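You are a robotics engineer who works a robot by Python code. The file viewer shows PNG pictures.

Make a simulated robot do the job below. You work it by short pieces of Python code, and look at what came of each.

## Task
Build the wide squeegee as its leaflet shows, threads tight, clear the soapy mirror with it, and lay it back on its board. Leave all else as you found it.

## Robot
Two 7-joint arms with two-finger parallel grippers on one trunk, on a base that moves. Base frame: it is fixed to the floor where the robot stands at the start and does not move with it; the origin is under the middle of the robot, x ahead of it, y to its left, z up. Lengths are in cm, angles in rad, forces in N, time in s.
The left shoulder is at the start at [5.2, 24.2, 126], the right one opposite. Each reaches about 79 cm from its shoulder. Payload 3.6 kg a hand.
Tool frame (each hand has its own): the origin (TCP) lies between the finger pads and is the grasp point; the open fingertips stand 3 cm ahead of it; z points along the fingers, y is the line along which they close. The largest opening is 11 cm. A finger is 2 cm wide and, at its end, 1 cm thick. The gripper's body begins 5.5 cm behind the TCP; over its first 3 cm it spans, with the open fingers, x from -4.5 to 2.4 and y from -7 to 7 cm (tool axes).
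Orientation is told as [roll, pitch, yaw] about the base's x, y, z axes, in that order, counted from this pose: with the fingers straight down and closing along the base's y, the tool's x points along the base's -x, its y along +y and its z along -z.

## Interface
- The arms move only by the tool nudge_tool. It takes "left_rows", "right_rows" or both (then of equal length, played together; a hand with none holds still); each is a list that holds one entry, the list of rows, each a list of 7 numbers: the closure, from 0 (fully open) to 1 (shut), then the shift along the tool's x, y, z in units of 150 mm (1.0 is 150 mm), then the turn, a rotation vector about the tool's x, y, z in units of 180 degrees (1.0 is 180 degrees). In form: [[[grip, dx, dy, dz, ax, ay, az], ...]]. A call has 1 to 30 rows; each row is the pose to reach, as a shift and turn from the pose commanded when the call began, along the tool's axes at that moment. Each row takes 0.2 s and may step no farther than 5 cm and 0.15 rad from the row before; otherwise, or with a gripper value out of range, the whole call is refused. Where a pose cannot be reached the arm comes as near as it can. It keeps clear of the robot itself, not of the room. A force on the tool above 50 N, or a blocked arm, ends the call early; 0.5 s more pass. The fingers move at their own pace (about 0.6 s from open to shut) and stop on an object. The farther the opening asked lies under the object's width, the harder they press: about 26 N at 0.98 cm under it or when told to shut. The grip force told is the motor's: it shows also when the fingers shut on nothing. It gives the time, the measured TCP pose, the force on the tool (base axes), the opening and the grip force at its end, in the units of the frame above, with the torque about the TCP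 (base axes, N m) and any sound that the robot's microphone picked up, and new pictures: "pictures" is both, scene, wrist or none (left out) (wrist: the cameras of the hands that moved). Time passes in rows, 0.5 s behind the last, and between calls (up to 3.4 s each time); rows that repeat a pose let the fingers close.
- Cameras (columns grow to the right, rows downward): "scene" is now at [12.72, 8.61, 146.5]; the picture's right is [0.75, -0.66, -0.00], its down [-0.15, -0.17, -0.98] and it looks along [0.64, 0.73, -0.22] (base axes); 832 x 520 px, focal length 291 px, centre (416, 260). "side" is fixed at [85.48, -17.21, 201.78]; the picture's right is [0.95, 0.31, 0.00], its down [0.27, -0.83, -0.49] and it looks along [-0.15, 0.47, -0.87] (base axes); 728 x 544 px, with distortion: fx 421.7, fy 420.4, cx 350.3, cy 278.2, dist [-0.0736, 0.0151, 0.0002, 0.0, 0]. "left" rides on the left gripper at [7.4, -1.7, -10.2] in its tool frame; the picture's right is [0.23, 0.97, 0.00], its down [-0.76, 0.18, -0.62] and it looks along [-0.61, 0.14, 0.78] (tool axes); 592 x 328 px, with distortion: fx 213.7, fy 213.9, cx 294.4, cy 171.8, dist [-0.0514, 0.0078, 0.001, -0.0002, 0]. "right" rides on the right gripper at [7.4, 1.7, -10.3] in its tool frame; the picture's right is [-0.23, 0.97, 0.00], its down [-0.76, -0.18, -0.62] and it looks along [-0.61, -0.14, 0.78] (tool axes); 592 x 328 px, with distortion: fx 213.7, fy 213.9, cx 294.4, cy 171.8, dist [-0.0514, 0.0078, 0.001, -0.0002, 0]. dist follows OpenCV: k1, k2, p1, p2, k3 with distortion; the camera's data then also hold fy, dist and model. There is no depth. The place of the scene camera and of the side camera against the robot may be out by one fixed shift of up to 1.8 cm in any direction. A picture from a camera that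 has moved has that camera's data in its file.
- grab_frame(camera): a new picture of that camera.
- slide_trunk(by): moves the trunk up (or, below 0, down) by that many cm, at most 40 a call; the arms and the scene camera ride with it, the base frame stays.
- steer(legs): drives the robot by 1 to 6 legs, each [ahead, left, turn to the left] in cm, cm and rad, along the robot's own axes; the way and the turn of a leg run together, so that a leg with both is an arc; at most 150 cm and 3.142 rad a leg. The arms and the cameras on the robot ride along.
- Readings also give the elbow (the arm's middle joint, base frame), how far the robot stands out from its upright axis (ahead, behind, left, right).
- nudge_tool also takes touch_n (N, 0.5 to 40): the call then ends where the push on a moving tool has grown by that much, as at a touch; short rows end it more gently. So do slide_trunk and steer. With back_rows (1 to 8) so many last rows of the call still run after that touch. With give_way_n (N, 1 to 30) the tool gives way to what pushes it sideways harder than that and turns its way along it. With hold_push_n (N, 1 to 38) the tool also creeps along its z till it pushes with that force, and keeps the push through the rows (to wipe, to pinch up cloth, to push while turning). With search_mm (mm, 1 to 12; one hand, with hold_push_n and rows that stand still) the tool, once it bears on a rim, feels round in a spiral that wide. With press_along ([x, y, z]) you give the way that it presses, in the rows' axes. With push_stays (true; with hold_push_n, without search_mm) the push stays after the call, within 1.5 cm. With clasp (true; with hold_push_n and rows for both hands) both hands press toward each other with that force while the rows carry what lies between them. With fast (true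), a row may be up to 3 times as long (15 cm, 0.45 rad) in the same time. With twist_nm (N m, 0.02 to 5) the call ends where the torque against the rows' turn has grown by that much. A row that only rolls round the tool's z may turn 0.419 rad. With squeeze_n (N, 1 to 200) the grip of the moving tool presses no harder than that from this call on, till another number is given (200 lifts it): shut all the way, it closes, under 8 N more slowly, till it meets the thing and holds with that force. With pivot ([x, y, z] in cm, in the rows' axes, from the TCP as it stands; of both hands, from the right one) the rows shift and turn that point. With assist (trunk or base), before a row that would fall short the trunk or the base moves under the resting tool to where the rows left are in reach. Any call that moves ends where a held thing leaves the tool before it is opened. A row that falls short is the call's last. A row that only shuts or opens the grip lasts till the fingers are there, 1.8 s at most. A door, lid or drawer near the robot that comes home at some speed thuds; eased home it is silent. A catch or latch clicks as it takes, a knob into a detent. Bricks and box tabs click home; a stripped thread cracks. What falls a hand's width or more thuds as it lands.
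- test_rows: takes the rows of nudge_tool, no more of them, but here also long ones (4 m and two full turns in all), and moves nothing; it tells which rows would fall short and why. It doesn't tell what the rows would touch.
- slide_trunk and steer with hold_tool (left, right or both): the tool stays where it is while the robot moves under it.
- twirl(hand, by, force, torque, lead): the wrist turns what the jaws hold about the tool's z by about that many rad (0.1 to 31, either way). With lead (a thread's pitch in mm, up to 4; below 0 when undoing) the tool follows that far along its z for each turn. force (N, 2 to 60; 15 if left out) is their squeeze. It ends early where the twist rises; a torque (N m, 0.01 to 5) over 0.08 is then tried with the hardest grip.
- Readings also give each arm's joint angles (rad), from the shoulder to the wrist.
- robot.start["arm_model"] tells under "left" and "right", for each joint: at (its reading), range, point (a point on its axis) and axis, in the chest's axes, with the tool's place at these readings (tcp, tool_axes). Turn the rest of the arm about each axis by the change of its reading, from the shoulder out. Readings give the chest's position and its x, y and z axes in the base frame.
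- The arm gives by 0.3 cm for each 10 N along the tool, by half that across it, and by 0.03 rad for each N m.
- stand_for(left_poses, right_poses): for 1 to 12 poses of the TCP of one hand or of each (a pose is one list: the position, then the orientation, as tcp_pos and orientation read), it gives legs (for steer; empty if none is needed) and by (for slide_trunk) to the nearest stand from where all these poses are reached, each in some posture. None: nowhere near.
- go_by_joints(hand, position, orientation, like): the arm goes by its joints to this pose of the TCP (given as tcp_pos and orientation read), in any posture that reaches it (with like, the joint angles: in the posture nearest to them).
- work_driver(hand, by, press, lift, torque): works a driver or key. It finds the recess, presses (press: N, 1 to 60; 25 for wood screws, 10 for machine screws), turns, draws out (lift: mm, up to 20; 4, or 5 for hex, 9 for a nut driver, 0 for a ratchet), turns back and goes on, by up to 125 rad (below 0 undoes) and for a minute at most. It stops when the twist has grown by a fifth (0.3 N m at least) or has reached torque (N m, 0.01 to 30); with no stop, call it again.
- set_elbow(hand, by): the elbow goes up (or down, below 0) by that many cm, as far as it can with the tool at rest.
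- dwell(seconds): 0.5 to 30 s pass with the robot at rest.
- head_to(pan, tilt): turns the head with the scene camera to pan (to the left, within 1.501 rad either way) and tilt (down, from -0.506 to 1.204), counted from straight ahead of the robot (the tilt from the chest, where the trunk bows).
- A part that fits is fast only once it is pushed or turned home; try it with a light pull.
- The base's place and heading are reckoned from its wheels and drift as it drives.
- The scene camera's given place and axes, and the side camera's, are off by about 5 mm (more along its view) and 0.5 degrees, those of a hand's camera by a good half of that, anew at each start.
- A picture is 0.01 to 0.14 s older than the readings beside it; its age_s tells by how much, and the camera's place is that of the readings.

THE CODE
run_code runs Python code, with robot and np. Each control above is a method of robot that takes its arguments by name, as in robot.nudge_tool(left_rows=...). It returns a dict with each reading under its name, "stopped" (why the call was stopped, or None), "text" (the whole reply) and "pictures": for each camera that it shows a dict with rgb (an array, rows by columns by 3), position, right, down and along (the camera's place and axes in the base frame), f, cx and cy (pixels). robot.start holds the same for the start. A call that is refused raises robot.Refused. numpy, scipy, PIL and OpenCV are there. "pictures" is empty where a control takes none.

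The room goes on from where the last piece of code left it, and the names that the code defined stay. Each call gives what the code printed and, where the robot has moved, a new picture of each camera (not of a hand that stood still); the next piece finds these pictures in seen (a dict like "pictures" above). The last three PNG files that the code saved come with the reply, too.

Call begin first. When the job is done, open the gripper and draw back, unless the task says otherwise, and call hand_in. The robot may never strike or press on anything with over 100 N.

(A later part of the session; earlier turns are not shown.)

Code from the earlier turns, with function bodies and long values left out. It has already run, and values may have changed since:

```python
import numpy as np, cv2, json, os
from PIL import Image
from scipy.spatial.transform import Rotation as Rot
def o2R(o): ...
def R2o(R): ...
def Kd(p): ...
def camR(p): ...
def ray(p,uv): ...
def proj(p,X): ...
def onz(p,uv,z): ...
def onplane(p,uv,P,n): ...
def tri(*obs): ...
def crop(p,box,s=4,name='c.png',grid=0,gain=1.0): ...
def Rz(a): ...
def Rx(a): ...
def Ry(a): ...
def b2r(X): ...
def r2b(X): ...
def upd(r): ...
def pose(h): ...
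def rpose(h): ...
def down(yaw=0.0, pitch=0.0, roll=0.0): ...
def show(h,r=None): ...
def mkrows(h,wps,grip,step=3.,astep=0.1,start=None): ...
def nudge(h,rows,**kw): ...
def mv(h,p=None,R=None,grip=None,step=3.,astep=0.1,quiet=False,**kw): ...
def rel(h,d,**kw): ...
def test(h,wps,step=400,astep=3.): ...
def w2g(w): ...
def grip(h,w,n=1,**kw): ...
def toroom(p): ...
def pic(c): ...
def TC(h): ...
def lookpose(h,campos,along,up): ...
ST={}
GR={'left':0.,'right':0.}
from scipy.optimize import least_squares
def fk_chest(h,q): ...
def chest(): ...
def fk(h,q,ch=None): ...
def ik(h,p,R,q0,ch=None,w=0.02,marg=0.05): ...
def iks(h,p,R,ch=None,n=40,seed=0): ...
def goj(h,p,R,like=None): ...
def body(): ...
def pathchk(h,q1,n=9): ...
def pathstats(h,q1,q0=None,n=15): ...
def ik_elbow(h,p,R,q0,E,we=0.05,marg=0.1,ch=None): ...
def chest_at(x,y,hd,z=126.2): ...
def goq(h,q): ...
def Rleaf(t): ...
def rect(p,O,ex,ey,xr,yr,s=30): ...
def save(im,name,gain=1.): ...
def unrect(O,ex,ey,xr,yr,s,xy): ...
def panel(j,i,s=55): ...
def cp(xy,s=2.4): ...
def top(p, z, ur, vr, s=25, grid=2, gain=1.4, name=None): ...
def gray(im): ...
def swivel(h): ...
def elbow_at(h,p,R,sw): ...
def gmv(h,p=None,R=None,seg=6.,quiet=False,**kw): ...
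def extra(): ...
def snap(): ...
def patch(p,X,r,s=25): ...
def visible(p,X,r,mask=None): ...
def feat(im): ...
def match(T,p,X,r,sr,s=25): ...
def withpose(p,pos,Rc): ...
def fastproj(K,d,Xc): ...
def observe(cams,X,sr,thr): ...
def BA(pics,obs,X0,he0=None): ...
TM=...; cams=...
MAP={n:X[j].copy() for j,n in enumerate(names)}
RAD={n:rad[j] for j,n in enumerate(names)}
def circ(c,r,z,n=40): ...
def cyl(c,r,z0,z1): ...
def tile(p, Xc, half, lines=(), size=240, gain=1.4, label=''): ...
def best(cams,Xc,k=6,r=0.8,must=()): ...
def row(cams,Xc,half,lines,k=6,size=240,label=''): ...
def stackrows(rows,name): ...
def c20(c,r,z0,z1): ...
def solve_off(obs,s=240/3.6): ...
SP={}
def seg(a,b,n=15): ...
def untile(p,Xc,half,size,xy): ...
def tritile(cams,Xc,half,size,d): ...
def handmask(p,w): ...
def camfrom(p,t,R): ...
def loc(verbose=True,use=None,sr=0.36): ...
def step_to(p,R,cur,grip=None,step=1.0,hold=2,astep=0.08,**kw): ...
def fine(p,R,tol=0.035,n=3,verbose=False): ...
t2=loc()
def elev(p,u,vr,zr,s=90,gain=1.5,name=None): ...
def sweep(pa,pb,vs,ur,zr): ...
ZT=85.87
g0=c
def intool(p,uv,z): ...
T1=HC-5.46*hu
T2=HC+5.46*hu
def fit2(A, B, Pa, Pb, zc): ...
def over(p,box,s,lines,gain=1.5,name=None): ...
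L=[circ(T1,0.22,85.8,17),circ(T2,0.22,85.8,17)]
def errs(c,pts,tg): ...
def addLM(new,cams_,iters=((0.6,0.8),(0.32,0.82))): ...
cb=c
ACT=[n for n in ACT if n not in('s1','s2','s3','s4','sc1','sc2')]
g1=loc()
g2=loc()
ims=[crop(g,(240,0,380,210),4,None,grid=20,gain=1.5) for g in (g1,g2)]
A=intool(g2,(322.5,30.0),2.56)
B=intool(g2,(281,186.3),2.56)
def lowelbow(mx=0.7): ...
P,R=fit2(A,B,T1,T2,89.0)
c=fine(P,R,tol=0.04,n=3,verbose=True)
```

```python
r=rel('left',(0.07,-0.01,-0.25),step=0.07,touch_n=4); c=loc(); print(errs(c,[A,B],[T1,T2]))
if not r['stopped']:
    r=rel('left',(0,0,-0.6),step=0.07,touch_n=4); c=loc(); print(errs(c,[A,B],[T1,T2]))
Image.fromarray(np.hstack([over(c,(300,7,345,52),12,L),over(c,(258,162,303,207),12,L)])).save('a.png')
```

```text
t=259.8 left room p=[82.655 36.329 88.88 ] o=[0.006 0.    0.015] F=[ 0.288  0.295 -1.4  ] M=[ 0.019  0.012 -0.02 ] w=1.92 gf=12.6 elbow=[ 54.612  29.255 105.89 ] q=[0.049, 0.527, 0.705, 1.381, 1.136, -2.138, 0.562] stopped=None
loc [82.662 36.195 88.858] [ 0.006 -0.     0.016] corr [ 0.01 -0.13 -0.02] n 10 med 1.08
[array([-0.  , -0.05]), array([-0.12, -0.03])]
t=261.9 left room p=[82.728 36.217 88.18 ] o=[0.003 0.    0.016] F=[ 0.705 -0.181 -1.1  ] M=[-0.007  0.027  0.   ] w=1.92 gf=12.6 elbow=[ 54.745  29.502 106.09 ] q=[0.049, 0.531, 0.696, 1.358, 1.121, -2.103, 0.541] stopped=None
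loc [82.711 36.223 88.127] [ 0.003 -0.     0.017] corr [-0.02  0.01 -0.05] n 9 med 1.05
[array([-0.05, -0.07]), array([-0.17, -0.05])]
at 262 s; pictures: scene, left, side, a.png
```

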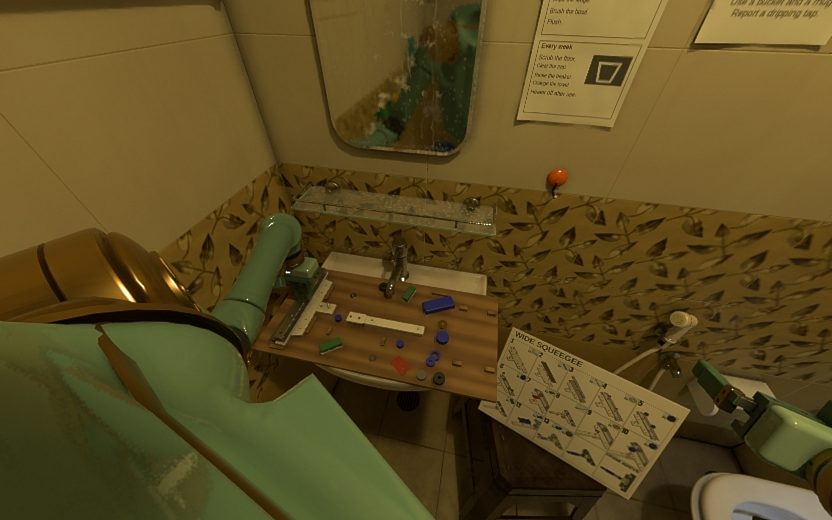

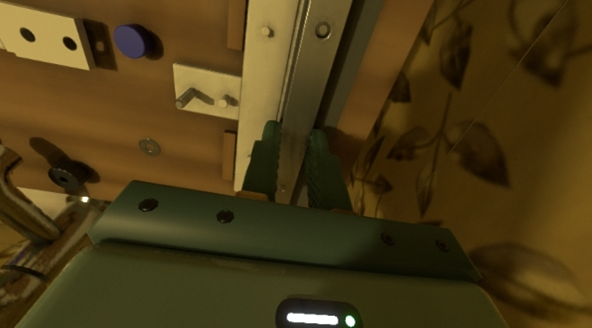

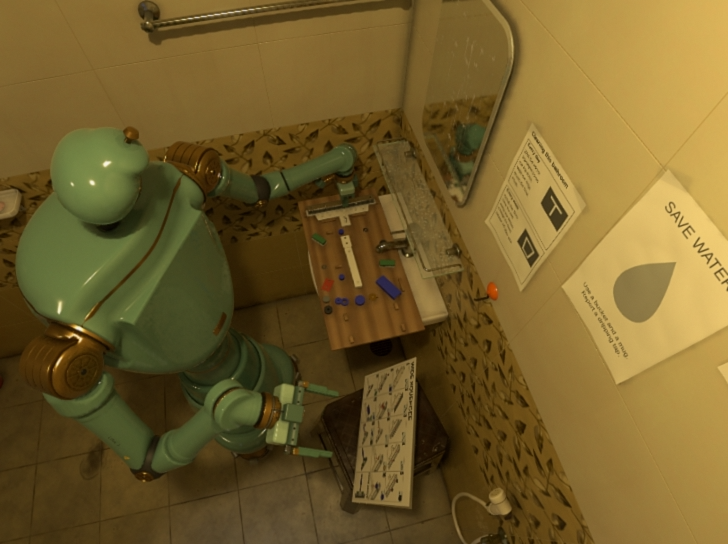

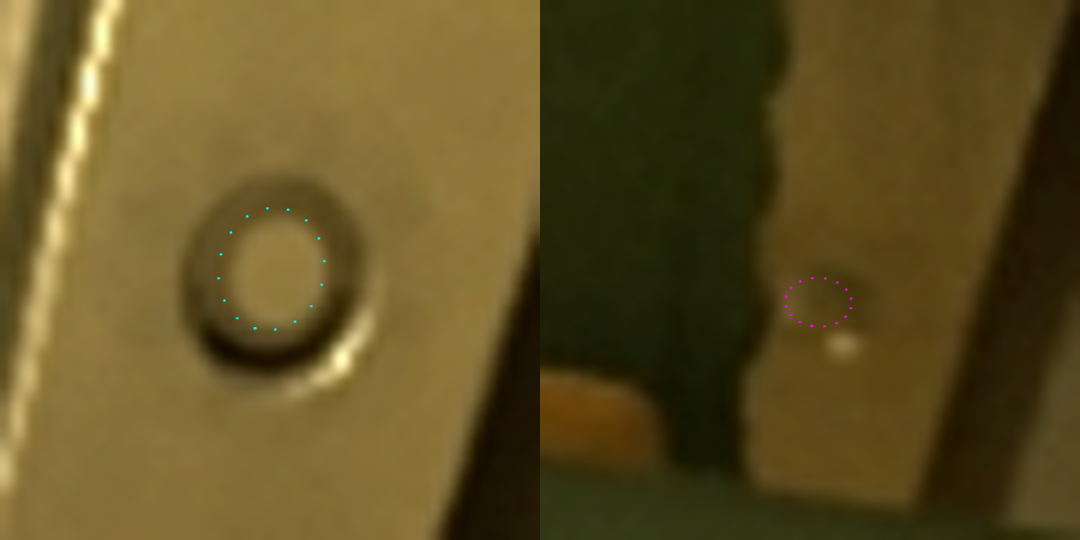

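```python
r=rel('left',(-0.05,-0.02,-1.2),step=0.08,touch_n=4); c=loc(); print(errs(c,[A,B],[T1,T2]))
if c['tcp'][0][2]<87.15:
    rows=[[w2g(w),0,0,0,0,0,0] for w in (2.4,2.7,2.9,2.9)]; nudge('left',rows); show('left')
    rel('left',(0,0,4),step=1.0)
    gmv('left',(82,33,92),down(1.2),grip=0.)
    c=loc(); top(c,83.95,(67,96),(26,43),32,name='a.png')
    Image.fromarray(np.hstack([tile(c,[*q,84.4],2.2,c20(q,.27,83.95,zt),350) for q,zt in[(SP['P1'],85),(T1,85.8),(T2,85.8),(SP['P2'],85)]])).save('b.png')
```

```text
t=265.6 left room p=[82.811 36.377 87.   ] o=[0.003 0.001 0.014] F=[0.491 0.64  0.8  ] M=[ 0.009 -0.005 -0.01 ] w=1.92 gf=12.8 elbow=[ 54.422  29.425 105.99 ] q=[0.045, 0.529, 0.682, 1.326, 1.091, -2.044, 0.508] stopped=None
loc [82.722 36.238 86.988] [0.003 0.001 0.014] corr [-0.09 -0.14 -0.01] n 8 med 1.67
[array([-0.06, -0.1 ]), array([-0.18, -0.05])]
t=267.1 left room p=[82.828 36.367 87.01 ] o=[-0.002 -0.001  0.014] F=[-0.324 -0.158 -0.5  ] M=[ 0.029 -0.029  0.   ] w=2.93 gf=0.1 elbow=[ 54.422  29.425 105.99 ] q=[0.047, 0.531, 0.686, 1.323, 1.098, -2.044, 0.503] stopped=None
t=268.2 left room p=[82.644 36.231 91.05 ] o=[-0.002 -0.003  0.014] F=[ 0.526  0.503 -0.1  ] M=[-0.02  -0.035  0.03 ] w=2.93 gf=0.0 elbow=[ 54.761  29.806 106.2  ] q=[0.052, 0.536, 0.735, 1.436, 1.213, -2.251, 0.628] stopped=None
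t=271.2 left room p=[81.92  33.016 91.95 ] o=[0.001 0.002 1.208] F=[-0.434 -1.136  0.1  ] M=[-0.037 -0.024  0.   ] w=11.0 gf=0.1 elbow=[ 56.583  20.949 103.51 ] q=[0.284, 0.284, 0.937, 1.559, 0.951, -2.487, 1.728] stopped=None
loc [81.962 33.122 91.961] [0.001 0.002 1.208] corr [0.04 0.11 0.01] n 6 med 0.15
at 271 s; pictures: scene, left, side, a.png, b.png
```

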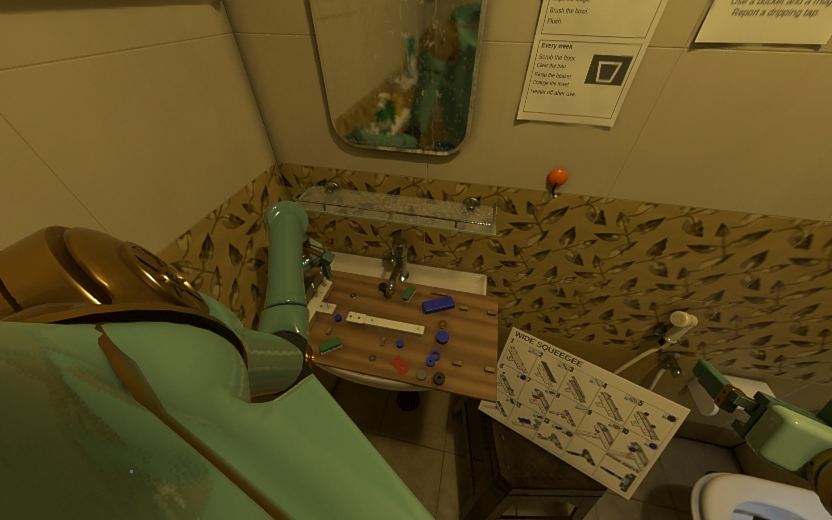

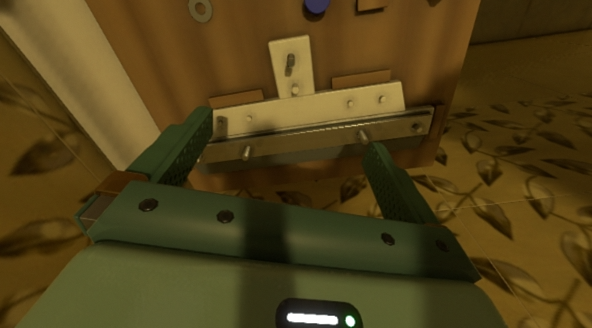

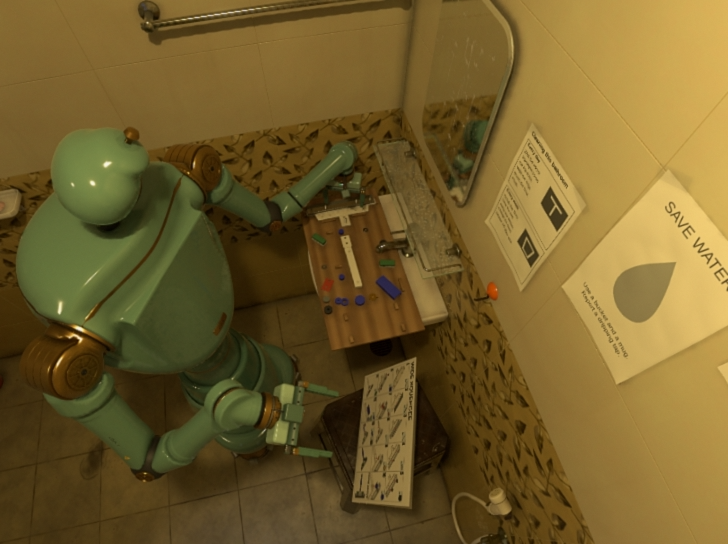

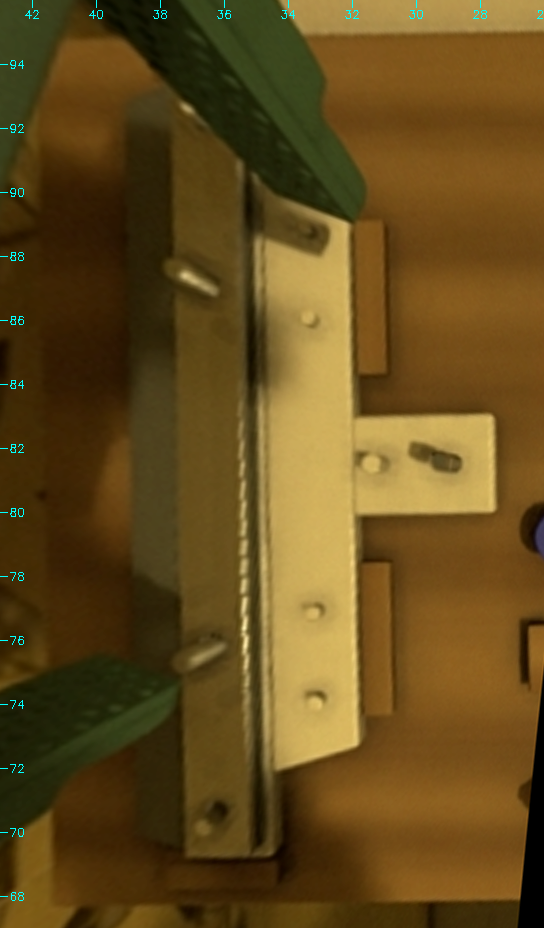

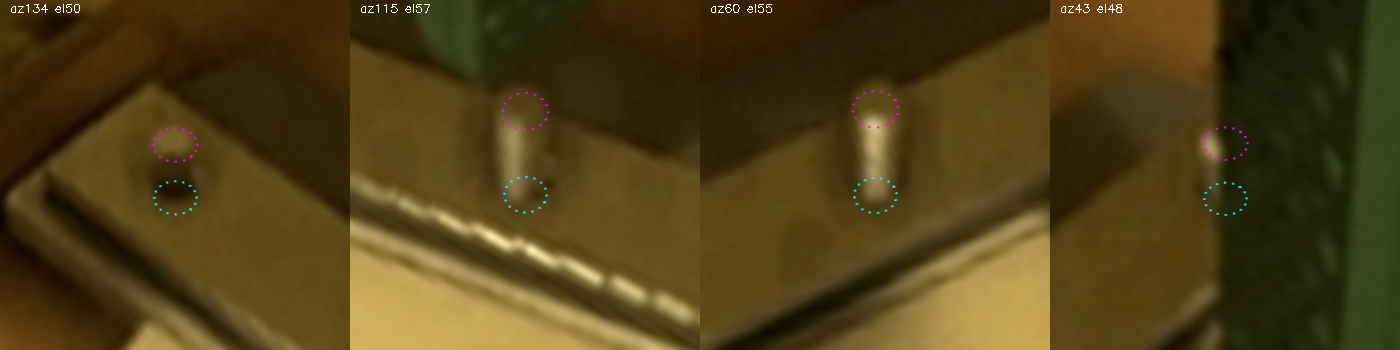

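```python
def probe(P,z0,depth=1.0,R=None,f=5):
    R=down(0.016) if R is None else R
    gmv('left',(P[0],P[1],z0+2.2),R,quiet=True); c=loc(False); step_to(np.array([P[0],P[1],z0]),R,c['tcp'],step=0.8)
    r=rel('left',(0,0,-depth),step=0.1,touch_n=f,quiet=True); c=loc(False); print('probe',c['tcp'][0],'read',ST['left_tcp_pos'][2],'surface',round(c['tcp'][0][2]-3.15,2),bool(r['stopped']))
    rel('left',(0,0,2.8),quiet=True); return c
gmv('left',(81.4,36.2,91),down(0.016),grip=1.0,quiet=True,squeeze_n=10)
probe((83.4,36.2),87.6); probe((73.4,36.05),87.6); probe((81.4,33.3),87.1)
gmv('left',(74,20,91),down(0.016),grip=w2g(3.2),quiet=True)
gmv('left',(71,12.8,88.5),down(0.016),quiet=True); c=loc(); w1a=c
top(c,82.9,(68,74),(9.8,15.8),110,grid=1,name='a.png')
```

```text
probe [83.429 36.197 87.404] read 87.4 surface 84.25 True
probe [73.43  35.809 87.397] read 87.43 surface 84.25 True
probe [81.603 33.213 86.707] read 86.65 surface 83.56 True
loc [70.83  12.683 88.458] [0.004 0.004 0.011] corr [ 0.06 -0.   -0.03] n 7 med 0.33
at 291 s; pictures: scene, left, side, a.png
```

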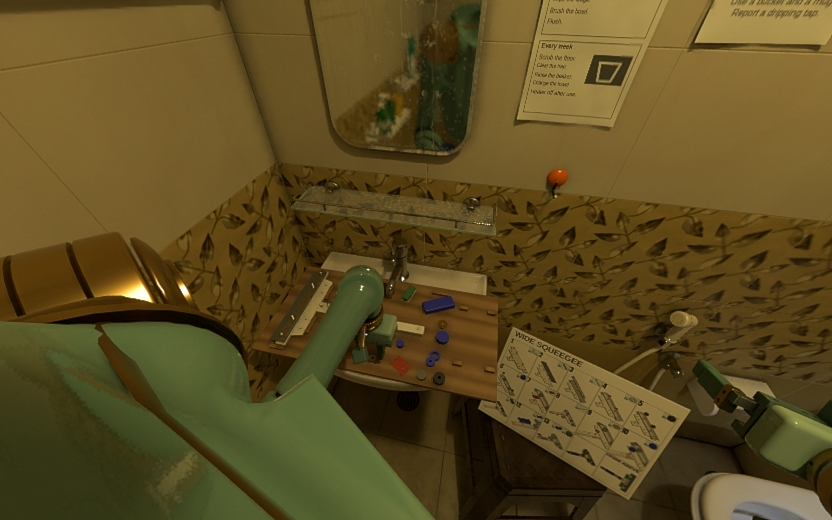

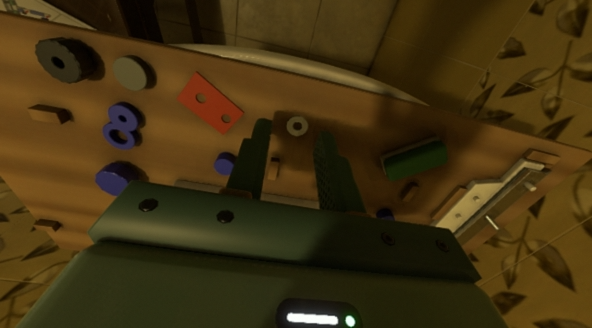

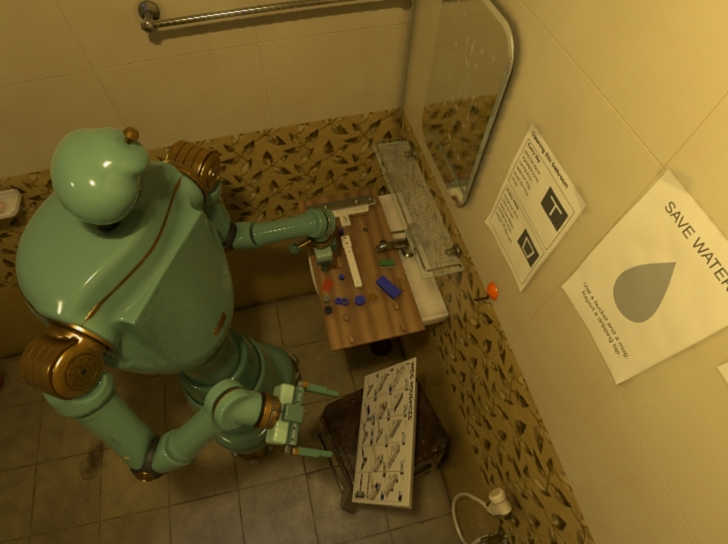

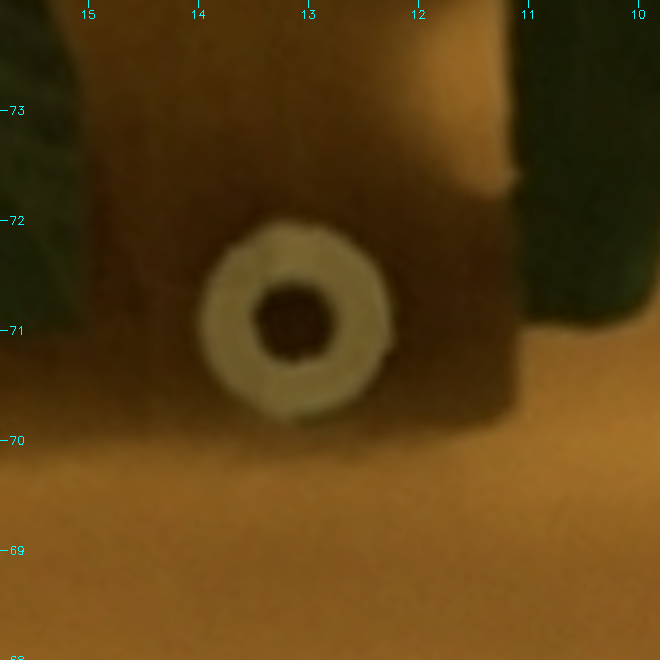

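```python
def pinch(P,R,w0,sq=8,extra_dn=0.05):
    if abs(ST['left_gripper_width']-w0)>0.15: nudge('left',[[w2g(w0),0,0,0,0,0,0]]*2)
    c=loc(False); step_to(np.array([P[0],P[1],ZT+0.6]),R,c['tcp'],step=0.5,touch_n=6)
    if ST['stopped']: show('left'); raise RuntimeError('early touch')
    c=fine((P[0],P[1],ZT+0.4),R,tol=0.06,n=2)
    r=rel('left',(0,0,-0.8),step=0.06,touch_n=4,quiet=True); c=loc(); print('touched',bool(r['stopped']))
    rel('left',(0,0,-extra_dn),quiet=True)
    grip('left',0,squeeze_n=sq); g1=loc()
    rel('left',(0,0,1.2),step=0.2); g2=loc()
    return g1,g2
g1,g2=pinch((71.1,13.12),down(0.016),2.8)
Image.fromarray(np.hstack([crop(g,(255,100,335,170),8,None,grid=10,gain=2) for g in (g1,g2)])).save('a.png')
```

```text
fine [71.102 13.146 86.18 ] [-0.005 -0.003  0.011] err [-0.002 -0.026  0.09 ] [0.005 0.003 0.005]
loc [71.193 13.102 85.873] [-0.003 -0.003  0.011] corr [ 0.08  0.04 -0.01] n 4 med 0.45
touched True
t=298.5 left room p=[71.072 13.039 85.87 ] o=[ 0.002 -0.001  0.009] F=[-0.206  1.627  1.7  ] M=[ 0.032  0.016 -0.03 ] w=1.64 gf=7.3 elbow=[ 42.983  20.782 101.21 ] q=[-0.138, 0.11, 0.295, 1.96, 0.983, -2.265, 1.114] stopped=None
loc [71.168 13.084 85.902] [ 0.002 -0.001  0.01 ] corr [0.1  0.04 0.03] n 4 med 0.28
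t=300.1 left room p=[71.192 13.085 87.17 ] o=[ 0.    -0.001  0.009] F=[-0.303 -0.518 -0.7  ] M=[ 0.01   0.017 -0.03 ] w=1.64 gf=7.2 elbow=[ 43.437  20.33  100.78 ] q=[-0.126, 0.093, 0.316, 1.998, 1.023, -2.349, 1.147] stopped=None
loc [71.177 13.082 87.192] [-0.001 -0.001  0.01 ] corr [-0.02 -0.    0.02] n 6 med 0.26
at 300 s; pictures: scene, left, side, a.png
```

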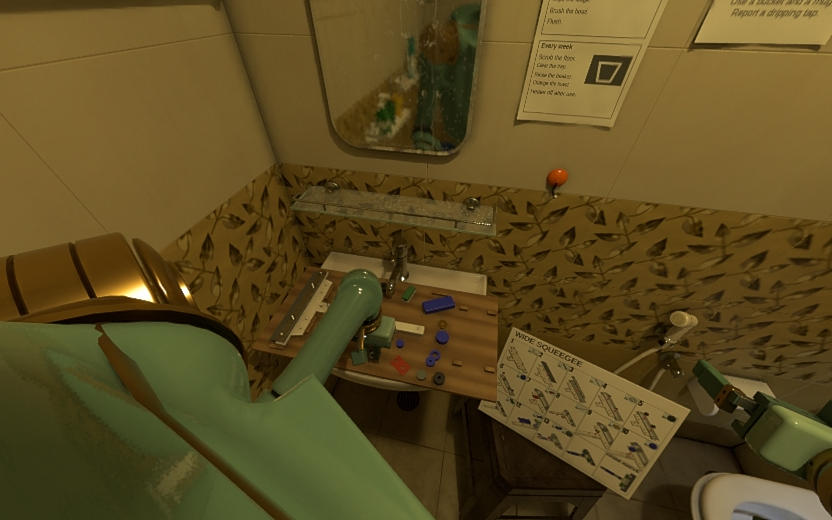

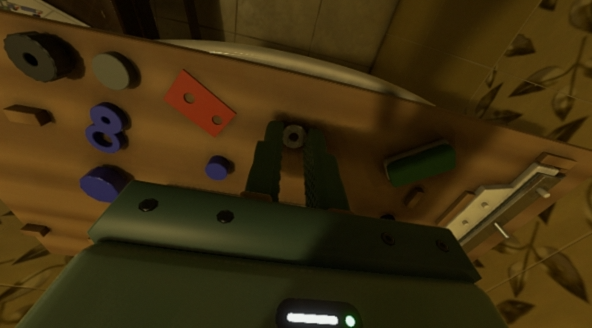

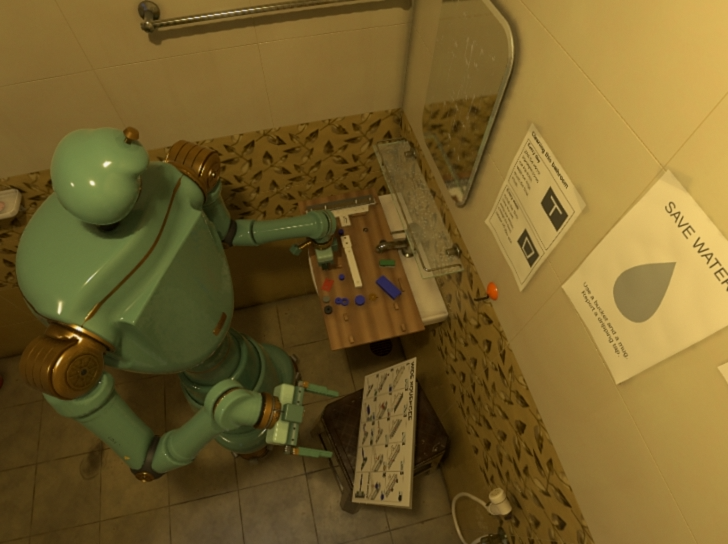

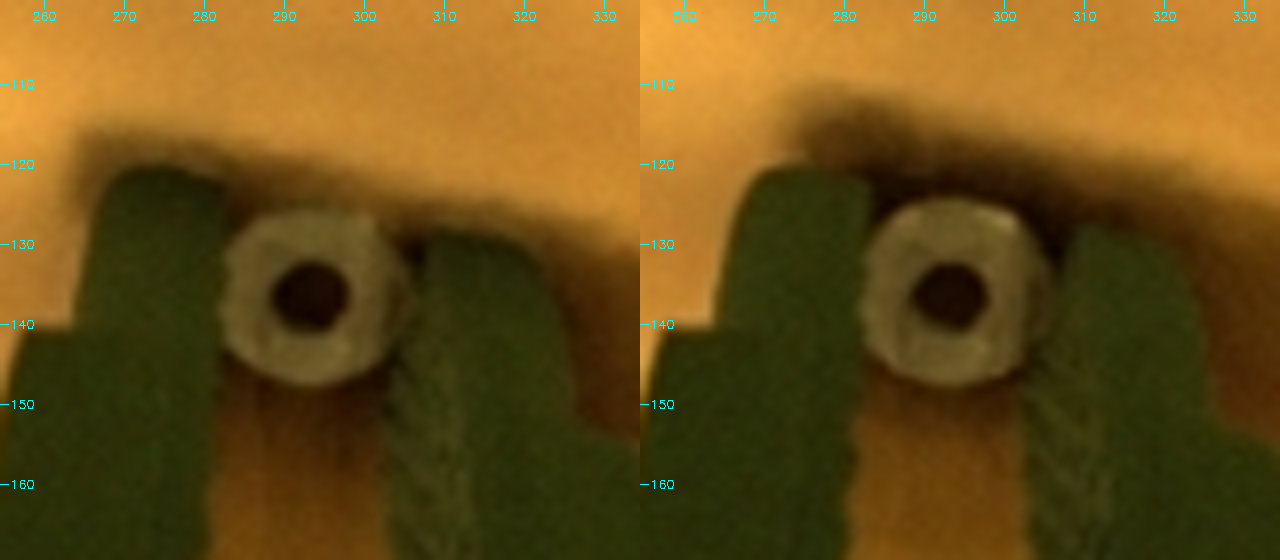

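```python
ACT=[n for n in ACT if n not in('w1',)]
def hover(A,T,z,R,n=3,tol=0.04,pre=1.5):
    P=np.array([T[0],T[1],0.])-R@A; P[2]=z
    c=loc(False); step_to(P+[0,0,pre],R,c['tcp'],step=1.0); c1=loc(False)
    step_to(P+[0,0,0.15],R,c1['tcp'],step=0.4,touch_n=5)
    if ST['stopped']: show('left')
    for i in range(n+1):
        c=loc(False); t,Rm=c['tcp']; e=np.array(T)-(t+Rm@A)[:2]; ez=z-t[2]; er=Rot.from_matrix(R@Rm.T).as_rotvec()
        if (np.abs(e).max()<tol and abs(ez)<0.2 and np.abs(er).max()<0.008) or i==n: break
        Rn=Rot.from_rotvec(0.7*er).as_matrix()@Rm
        step_to(t+np.r_[0.8*e,0.6*ez]+(Rm-Rn)@A,Rn,c['tcp'])
    print('hover',t,R2o(Rm),'err',e); return c1,c
A=intool(g2,(293.3,136.9),3.0); print(A)
gmv('left',(72,15,91),quiet=True,step=2); gmv('left',(75.9,36.1,91.5),down(0.016),quiet=True,step=2); lowelbow()
c1,c=hover(A,T1,89.25,down(0.016))
def look2(cs,T,zt,r=0.2,name='a.png',box=(255,85,335,165),extra=()):
    Image.fromarray(np.hstack([over(q,box,8,[circ(T,r,zt,13),*extra],gain=2) for q in cs])).save(name)
look2([c1,c],T1,85.8)
```

```text
[0.071 0.031 3.   ]
hover [76.007 36.109 89.408] [-0.004  0.004  0.017] err [ 0.037 -0.035]
at 307 s; pictures: scene, left, side, a.png
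```

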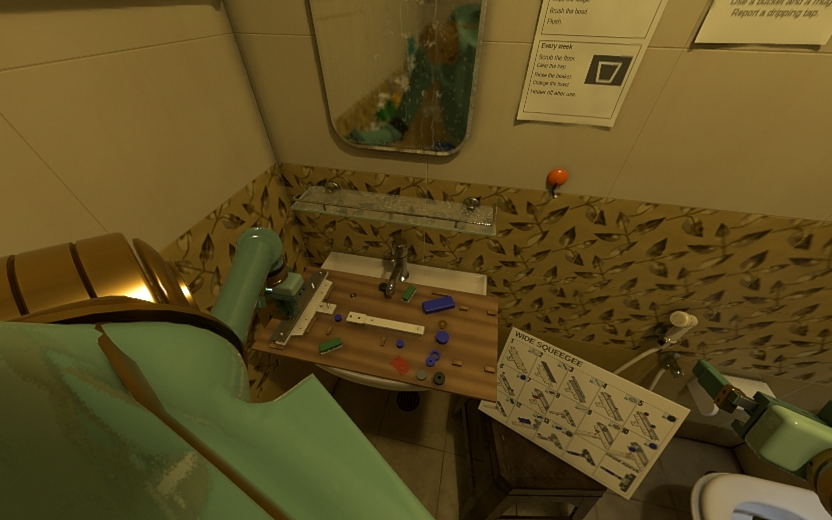

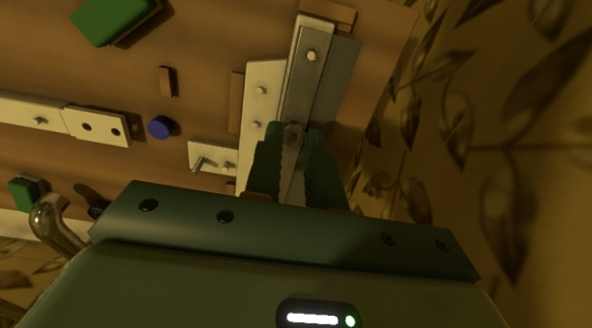

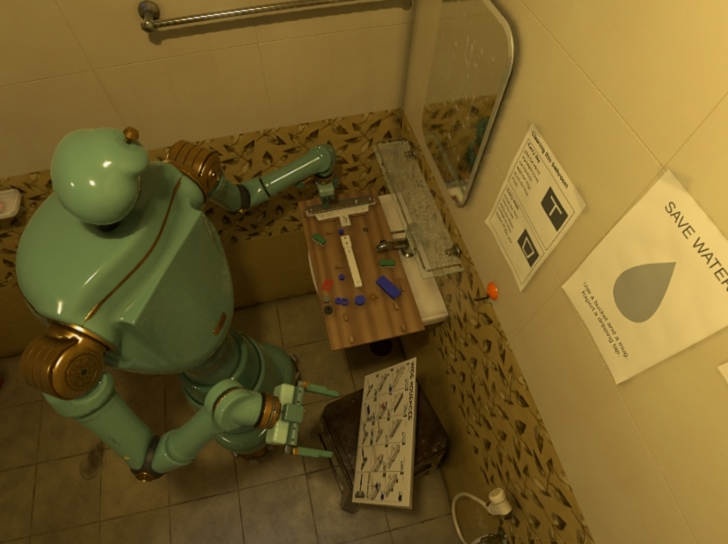

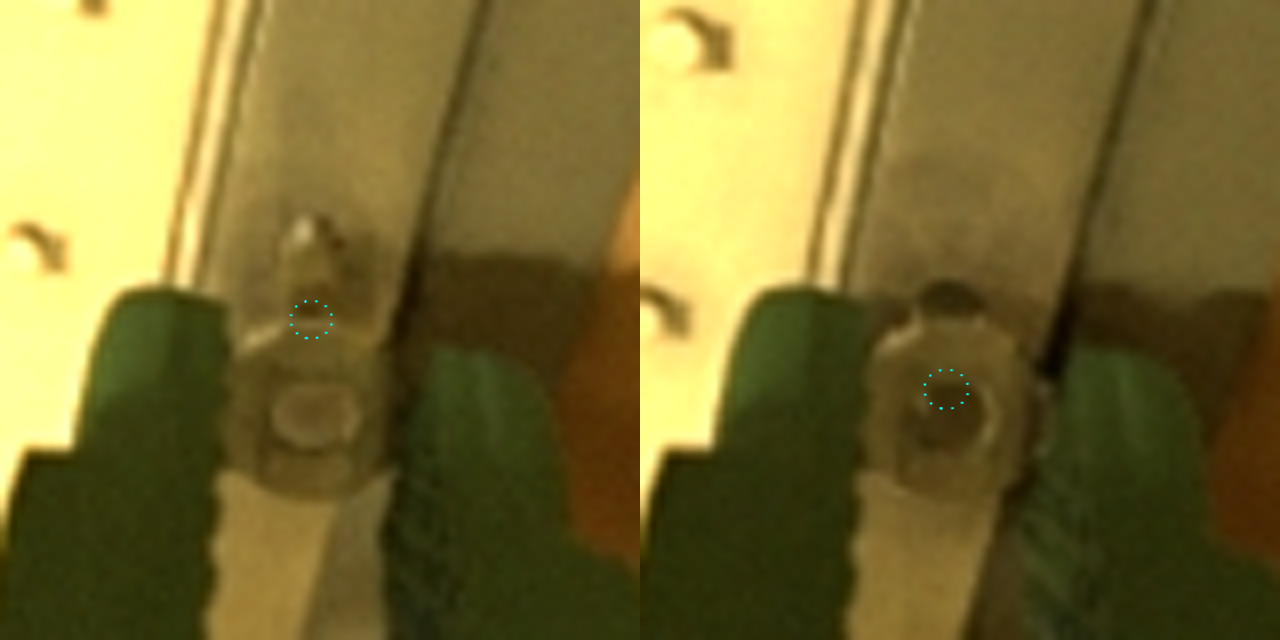

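```python
def lower(zto,A=None,T=None,f=3.5,step=0.08):
    c=loc(False); dz=zto-c['tcp'][0][2]; d=np.zeros(2)
    if A is not None: t,Rm=c['tcp']; d=0.7*(np.array(T)-(t+Rm@A)[:2])
    n=max(int(np.ceil(abs(dz)/step)),1); n=min(n,28); p0,Rs=rpose('left')
    rows=[[GR['left']]+list(Rs.T@np.r_[d*min(1,(i+1)/2),dz*(i+1)/n]/15)+[0,0,0] for i in range(n)]
    r=nudge('left',[[float(x) for x in q] for q in rows],touch_n=f); c=loc(False); t,Rm=c['tcp']
    print('lower',t,'F',b2r(ST['left_force']),'stopped' if r['stopped'] else '',(np.array(T)-(t+Rm@A)[:2]) if A is not None else '',extra()[100:]); return c,bool(r['stopped'])
def release(w,up=3.5):
    w0=ST['left_gripper_width']; rows=[[w2g(x),0,0,0,0,0,0] for x in (w0+0.4,w,w,w)]; nudge('left',rows); 
    if extra(): print(extra())
    rel('left',(0,0,up),step=0.8,quiet=True)
c2,st=lower(88.5,A,T1)
if not st:
    c3,st=lower(87.6,A,T1)
    if c3['tcp'][0][2]<88: release(2.8); c4=loc(); look2([c2,c4],T1,84.35,0.89)
else: look2([c,c2],T1,85.8)
```

```text
lower [76.203 36.123 88.444] F [-0.419 -0.913  0.3  ]  [-0.159 -0.052] 
lower [76.095 36.084 87.601] F [0.36  0.021 0.1  ]  [-0.05  -0.009] 
loc [76.023 36.045 91.097] [-0.003  0.004  0.018] corr [ 0.05 -0.04  0.01] n 9 med 0.5
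at 315 s; pictures: scene, left, side, a.png
```

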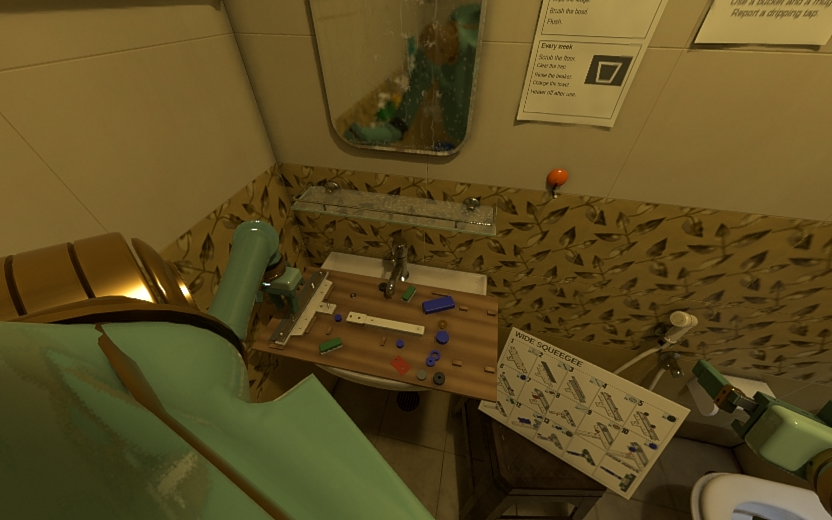

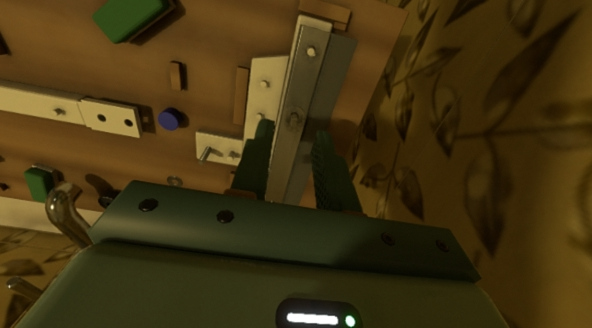

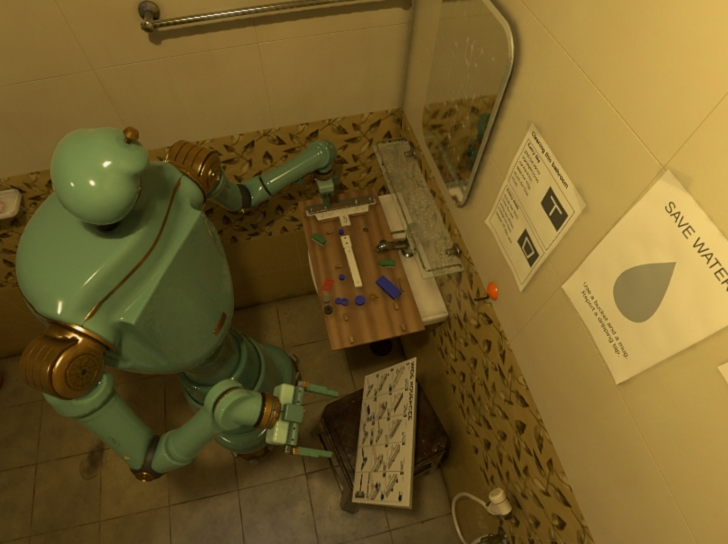

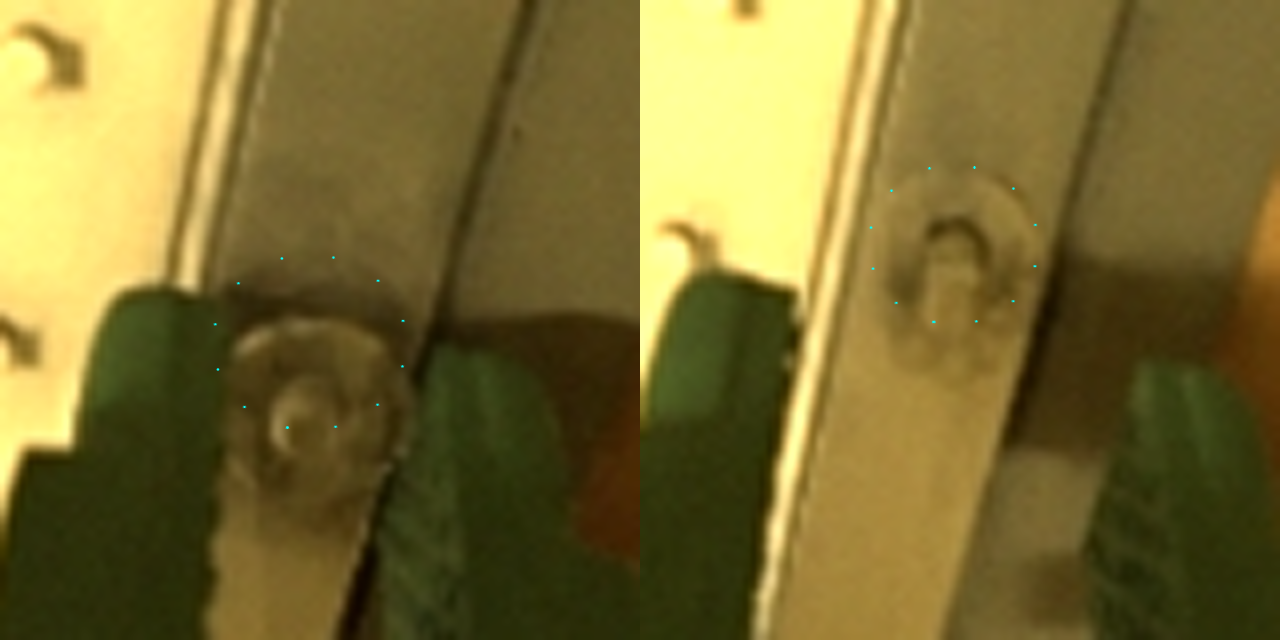

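```python
gmv('left',(85,24.6,90),down(0.016),grip=w2g(2.8)); c=loc(); w2a=c
top(c,82.9,(85,91),(21.6,27.6),80,grid=1,name='a.png')
sdn=pic('side'); scn=pic('scene')
p_,R_,pts=fk('left',ST['left_joint angles']); print(pts[5])
def fixcam(p,P3,uv):
    K,d=Kd(p); U=np.array(uv,float); P3=np.array(P3,float); R=camR(p)
    def f(x):
        RR=Rot.from_rotvec(x[3:]).as_matrix()@R; return np.r_[(fastproj(K,d,(P3-p['position']-x[:3])@RR)-U).ravel()/0.5,x[:3]/1.2,x[3:]/0.01]
    s=least_squares(f,np.zeros(6)); print('fixcam',s.x,np.abs(s.fun[:-6]).max()/2); return withpose(p,p['position']+s.x[:3],Rot.from_rotvec(s.x[3:]).as_matrix()@R)
# side camera: points read off an earlier enlarged picture
def sp(x,y): return (x/5+280-.5,y/5+170-.5)
SIDE_P=[(71.68,-13.64,84.13),(92.74,-13.23,84.16),(76.7,-13.56,84.13),(87.7,-13.32,84.15),(71.55,-6.26,84.17),MAP['h1'],MAP['h2'],(88.19,24.57,82.9),(71.1,13.12,82.9),(70.84,36.02,85.0),(92.13,36.4,85.0)]
SIDE_U=[sp(314,850),sp(657,775),sp(398,833),sp(577,792),sp(286,739),sp(334,365),sp(326,339),sp(427,299),sp(221,485),sp(157,202),sp(451,147)]
SIDE=fixcam(sdn,SIDE_P,SIDE_U)
def side():
    p=pic('side'); return withpose(p,SIDE['position'],camR(SIDE))
print('shelf',[onz(SIDE,(x/4+289.5,y/4+129.5),z) for x,y in[(332,62),(531,593)] for z in (106.0,107.0)])
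Wc=pts[5]; over(SIDE,(300,130,440,260),7,[circ(Wc,5,Wc[2],41),seg((95,41,106.6),(95.5,-9,106.6),60),[Wc]],gain=1.3,name='b.png');
```

```text
t=316.1 left room p=[85.119 24.57  90.03 ] o=[0.    0.    0.017] F=[ 0.193 -0.461 -0.4  ] M=[-0.021  0.024  0.01 ] w=2.86 gf=0.1 elbow=[ 56.568  24.088 104.62 ] q=[0.197, 0.405, 0.511, 1.497, 1.122, -2.297, 0.862] stopped=None
loc [85.14  24.665 90.044] [-0.     0.     0.018] corr [0.02 0.09 0.01] n 11 med 0.39
[ 85.241  24.769 109.076]
fixcam [-0.892 -0.505 -0.775  0.003  0.001 -0.006] 1.4780950599899825
shelf [array([ 93.584,  40.383, 106.   ]), array([ 93.274,  39.341, 107.   ]), array([ 94.148,  -9.869, 106.   ]), array([ 93.832, -10.382, 107.   ])]
at 316 s; pictures: scene, left, side, a.png, b.png
```

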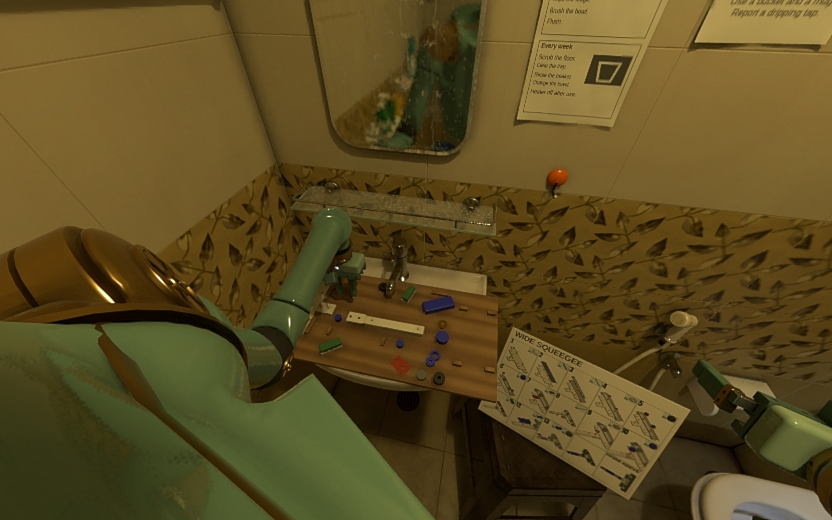

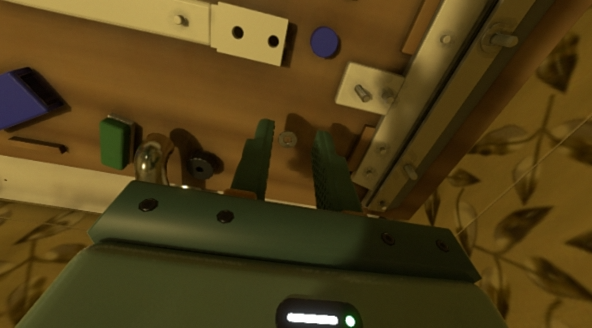

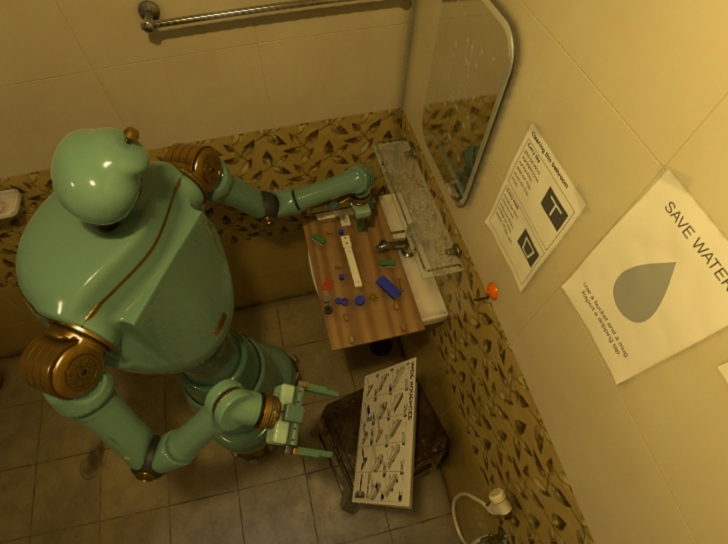

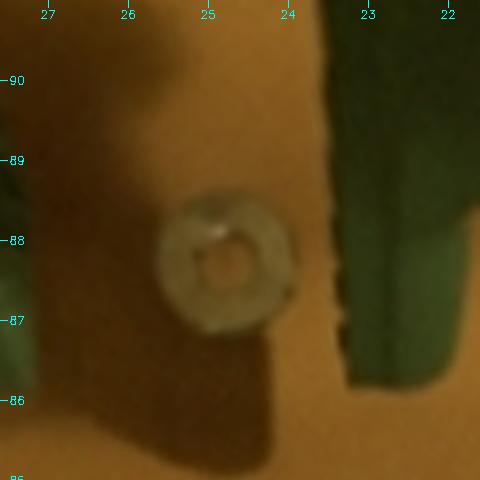

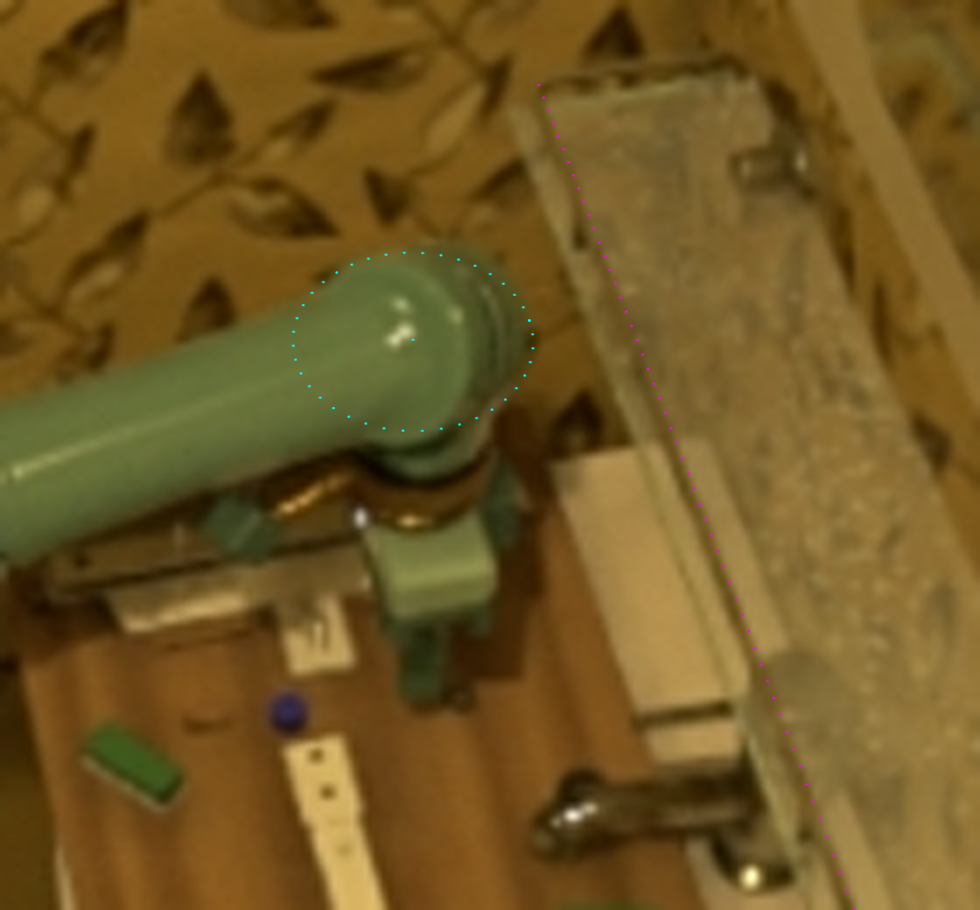

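```python
print(*tri((t2,cp((146,490))),(SIDE,(531/4+289.5,593/4+129.5))))
scn=pic('scene')
def scp(x,y): return (x/4+250-.5,y/4+170-.5)
SC_P=[(71.68,-13.64,84.13),(92.74,-13.23,84.16),(76.7,-13.56,84.13),(87.7,-13.32,84.15),(71.55,-6.26,84.17),(76.65,-6.12,84.15),MAP['h1'],MAP['h2'],(87.72,24.78,82.9),(71.1,13.12,82.9),(70.84,36.02,85.0)]
SC_U=[scp(959,838),scp(969,537),scp(962,752),scp(967,598),scp(823,809),scp(833,727),scp(436,592),scp(403,586),scp(412,501),scp(489,752),scp(130,657)]
SCN=fixcam(scn,SC_P,SC_U)
print('FR',*tri((SCN,scp(985,262)),(SIDE,(531/4+289.5,593/4+129.5)),(t2,cp((146,490)))))
print('FL',*tri((SCN,scp(165,157)),(SIDE,(332/4+289.5,62/4+129.5))))
def j6axis(h='left'):
    q=np.array(ST[h+'_joint angles']); _,R1,_=fk(h,q); q[5]+=0.1; _,R2,_=fk(h,q); return Rot.from_matrix(R2@R1.T).as_rotvec()/0.1
print(j6axis())
gmv('left',(86.3,24.78,87.2),down(0.016,-0.02),step=1); c=loc()
p_,R_,pts=fk('left',ST['left_joint angles']); Wc=pts[5]
over(side(),(330,140,420,230),9,[circ(Wc,5,Wc[2],41)],gain=1.3,name='b.png');
```

```text
[ 94.144  -9.911 105.955] [0.06, 0.06]
fixcam [-0.903 -1.845 -0.731  0.002  0.003  0.   ] 2.646901517557467
FR [ 94.1   -10.069 105.979] [0.28, 0.19, 0.12]
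FL [ 93.596  40.209 105.825] [0.25, 0.25]
[-0.646 -0.576  0.501]
t=317.4 left room p=[86.201 24.875 87.2  ] o=[ 0.002 -0.022  0.017] F=[-0.208  0.238  0.5  ] M=[-0.014 -0.004  0.01 ] w=2.86 gf=0.0 elbow=[ 56.817  24.672 104.82 ] q=[0.197, 0.433, 0.457, 1.386, 1.023, -2.087, 0.749] stopped=None
loc [86.191 24.907 87.245] [ 0.002 -0.022  0.018] corr [-0.01  0.03  0.05] n 5 med 0.39
at 317 s; pictures: scene, left, side, b.png
```

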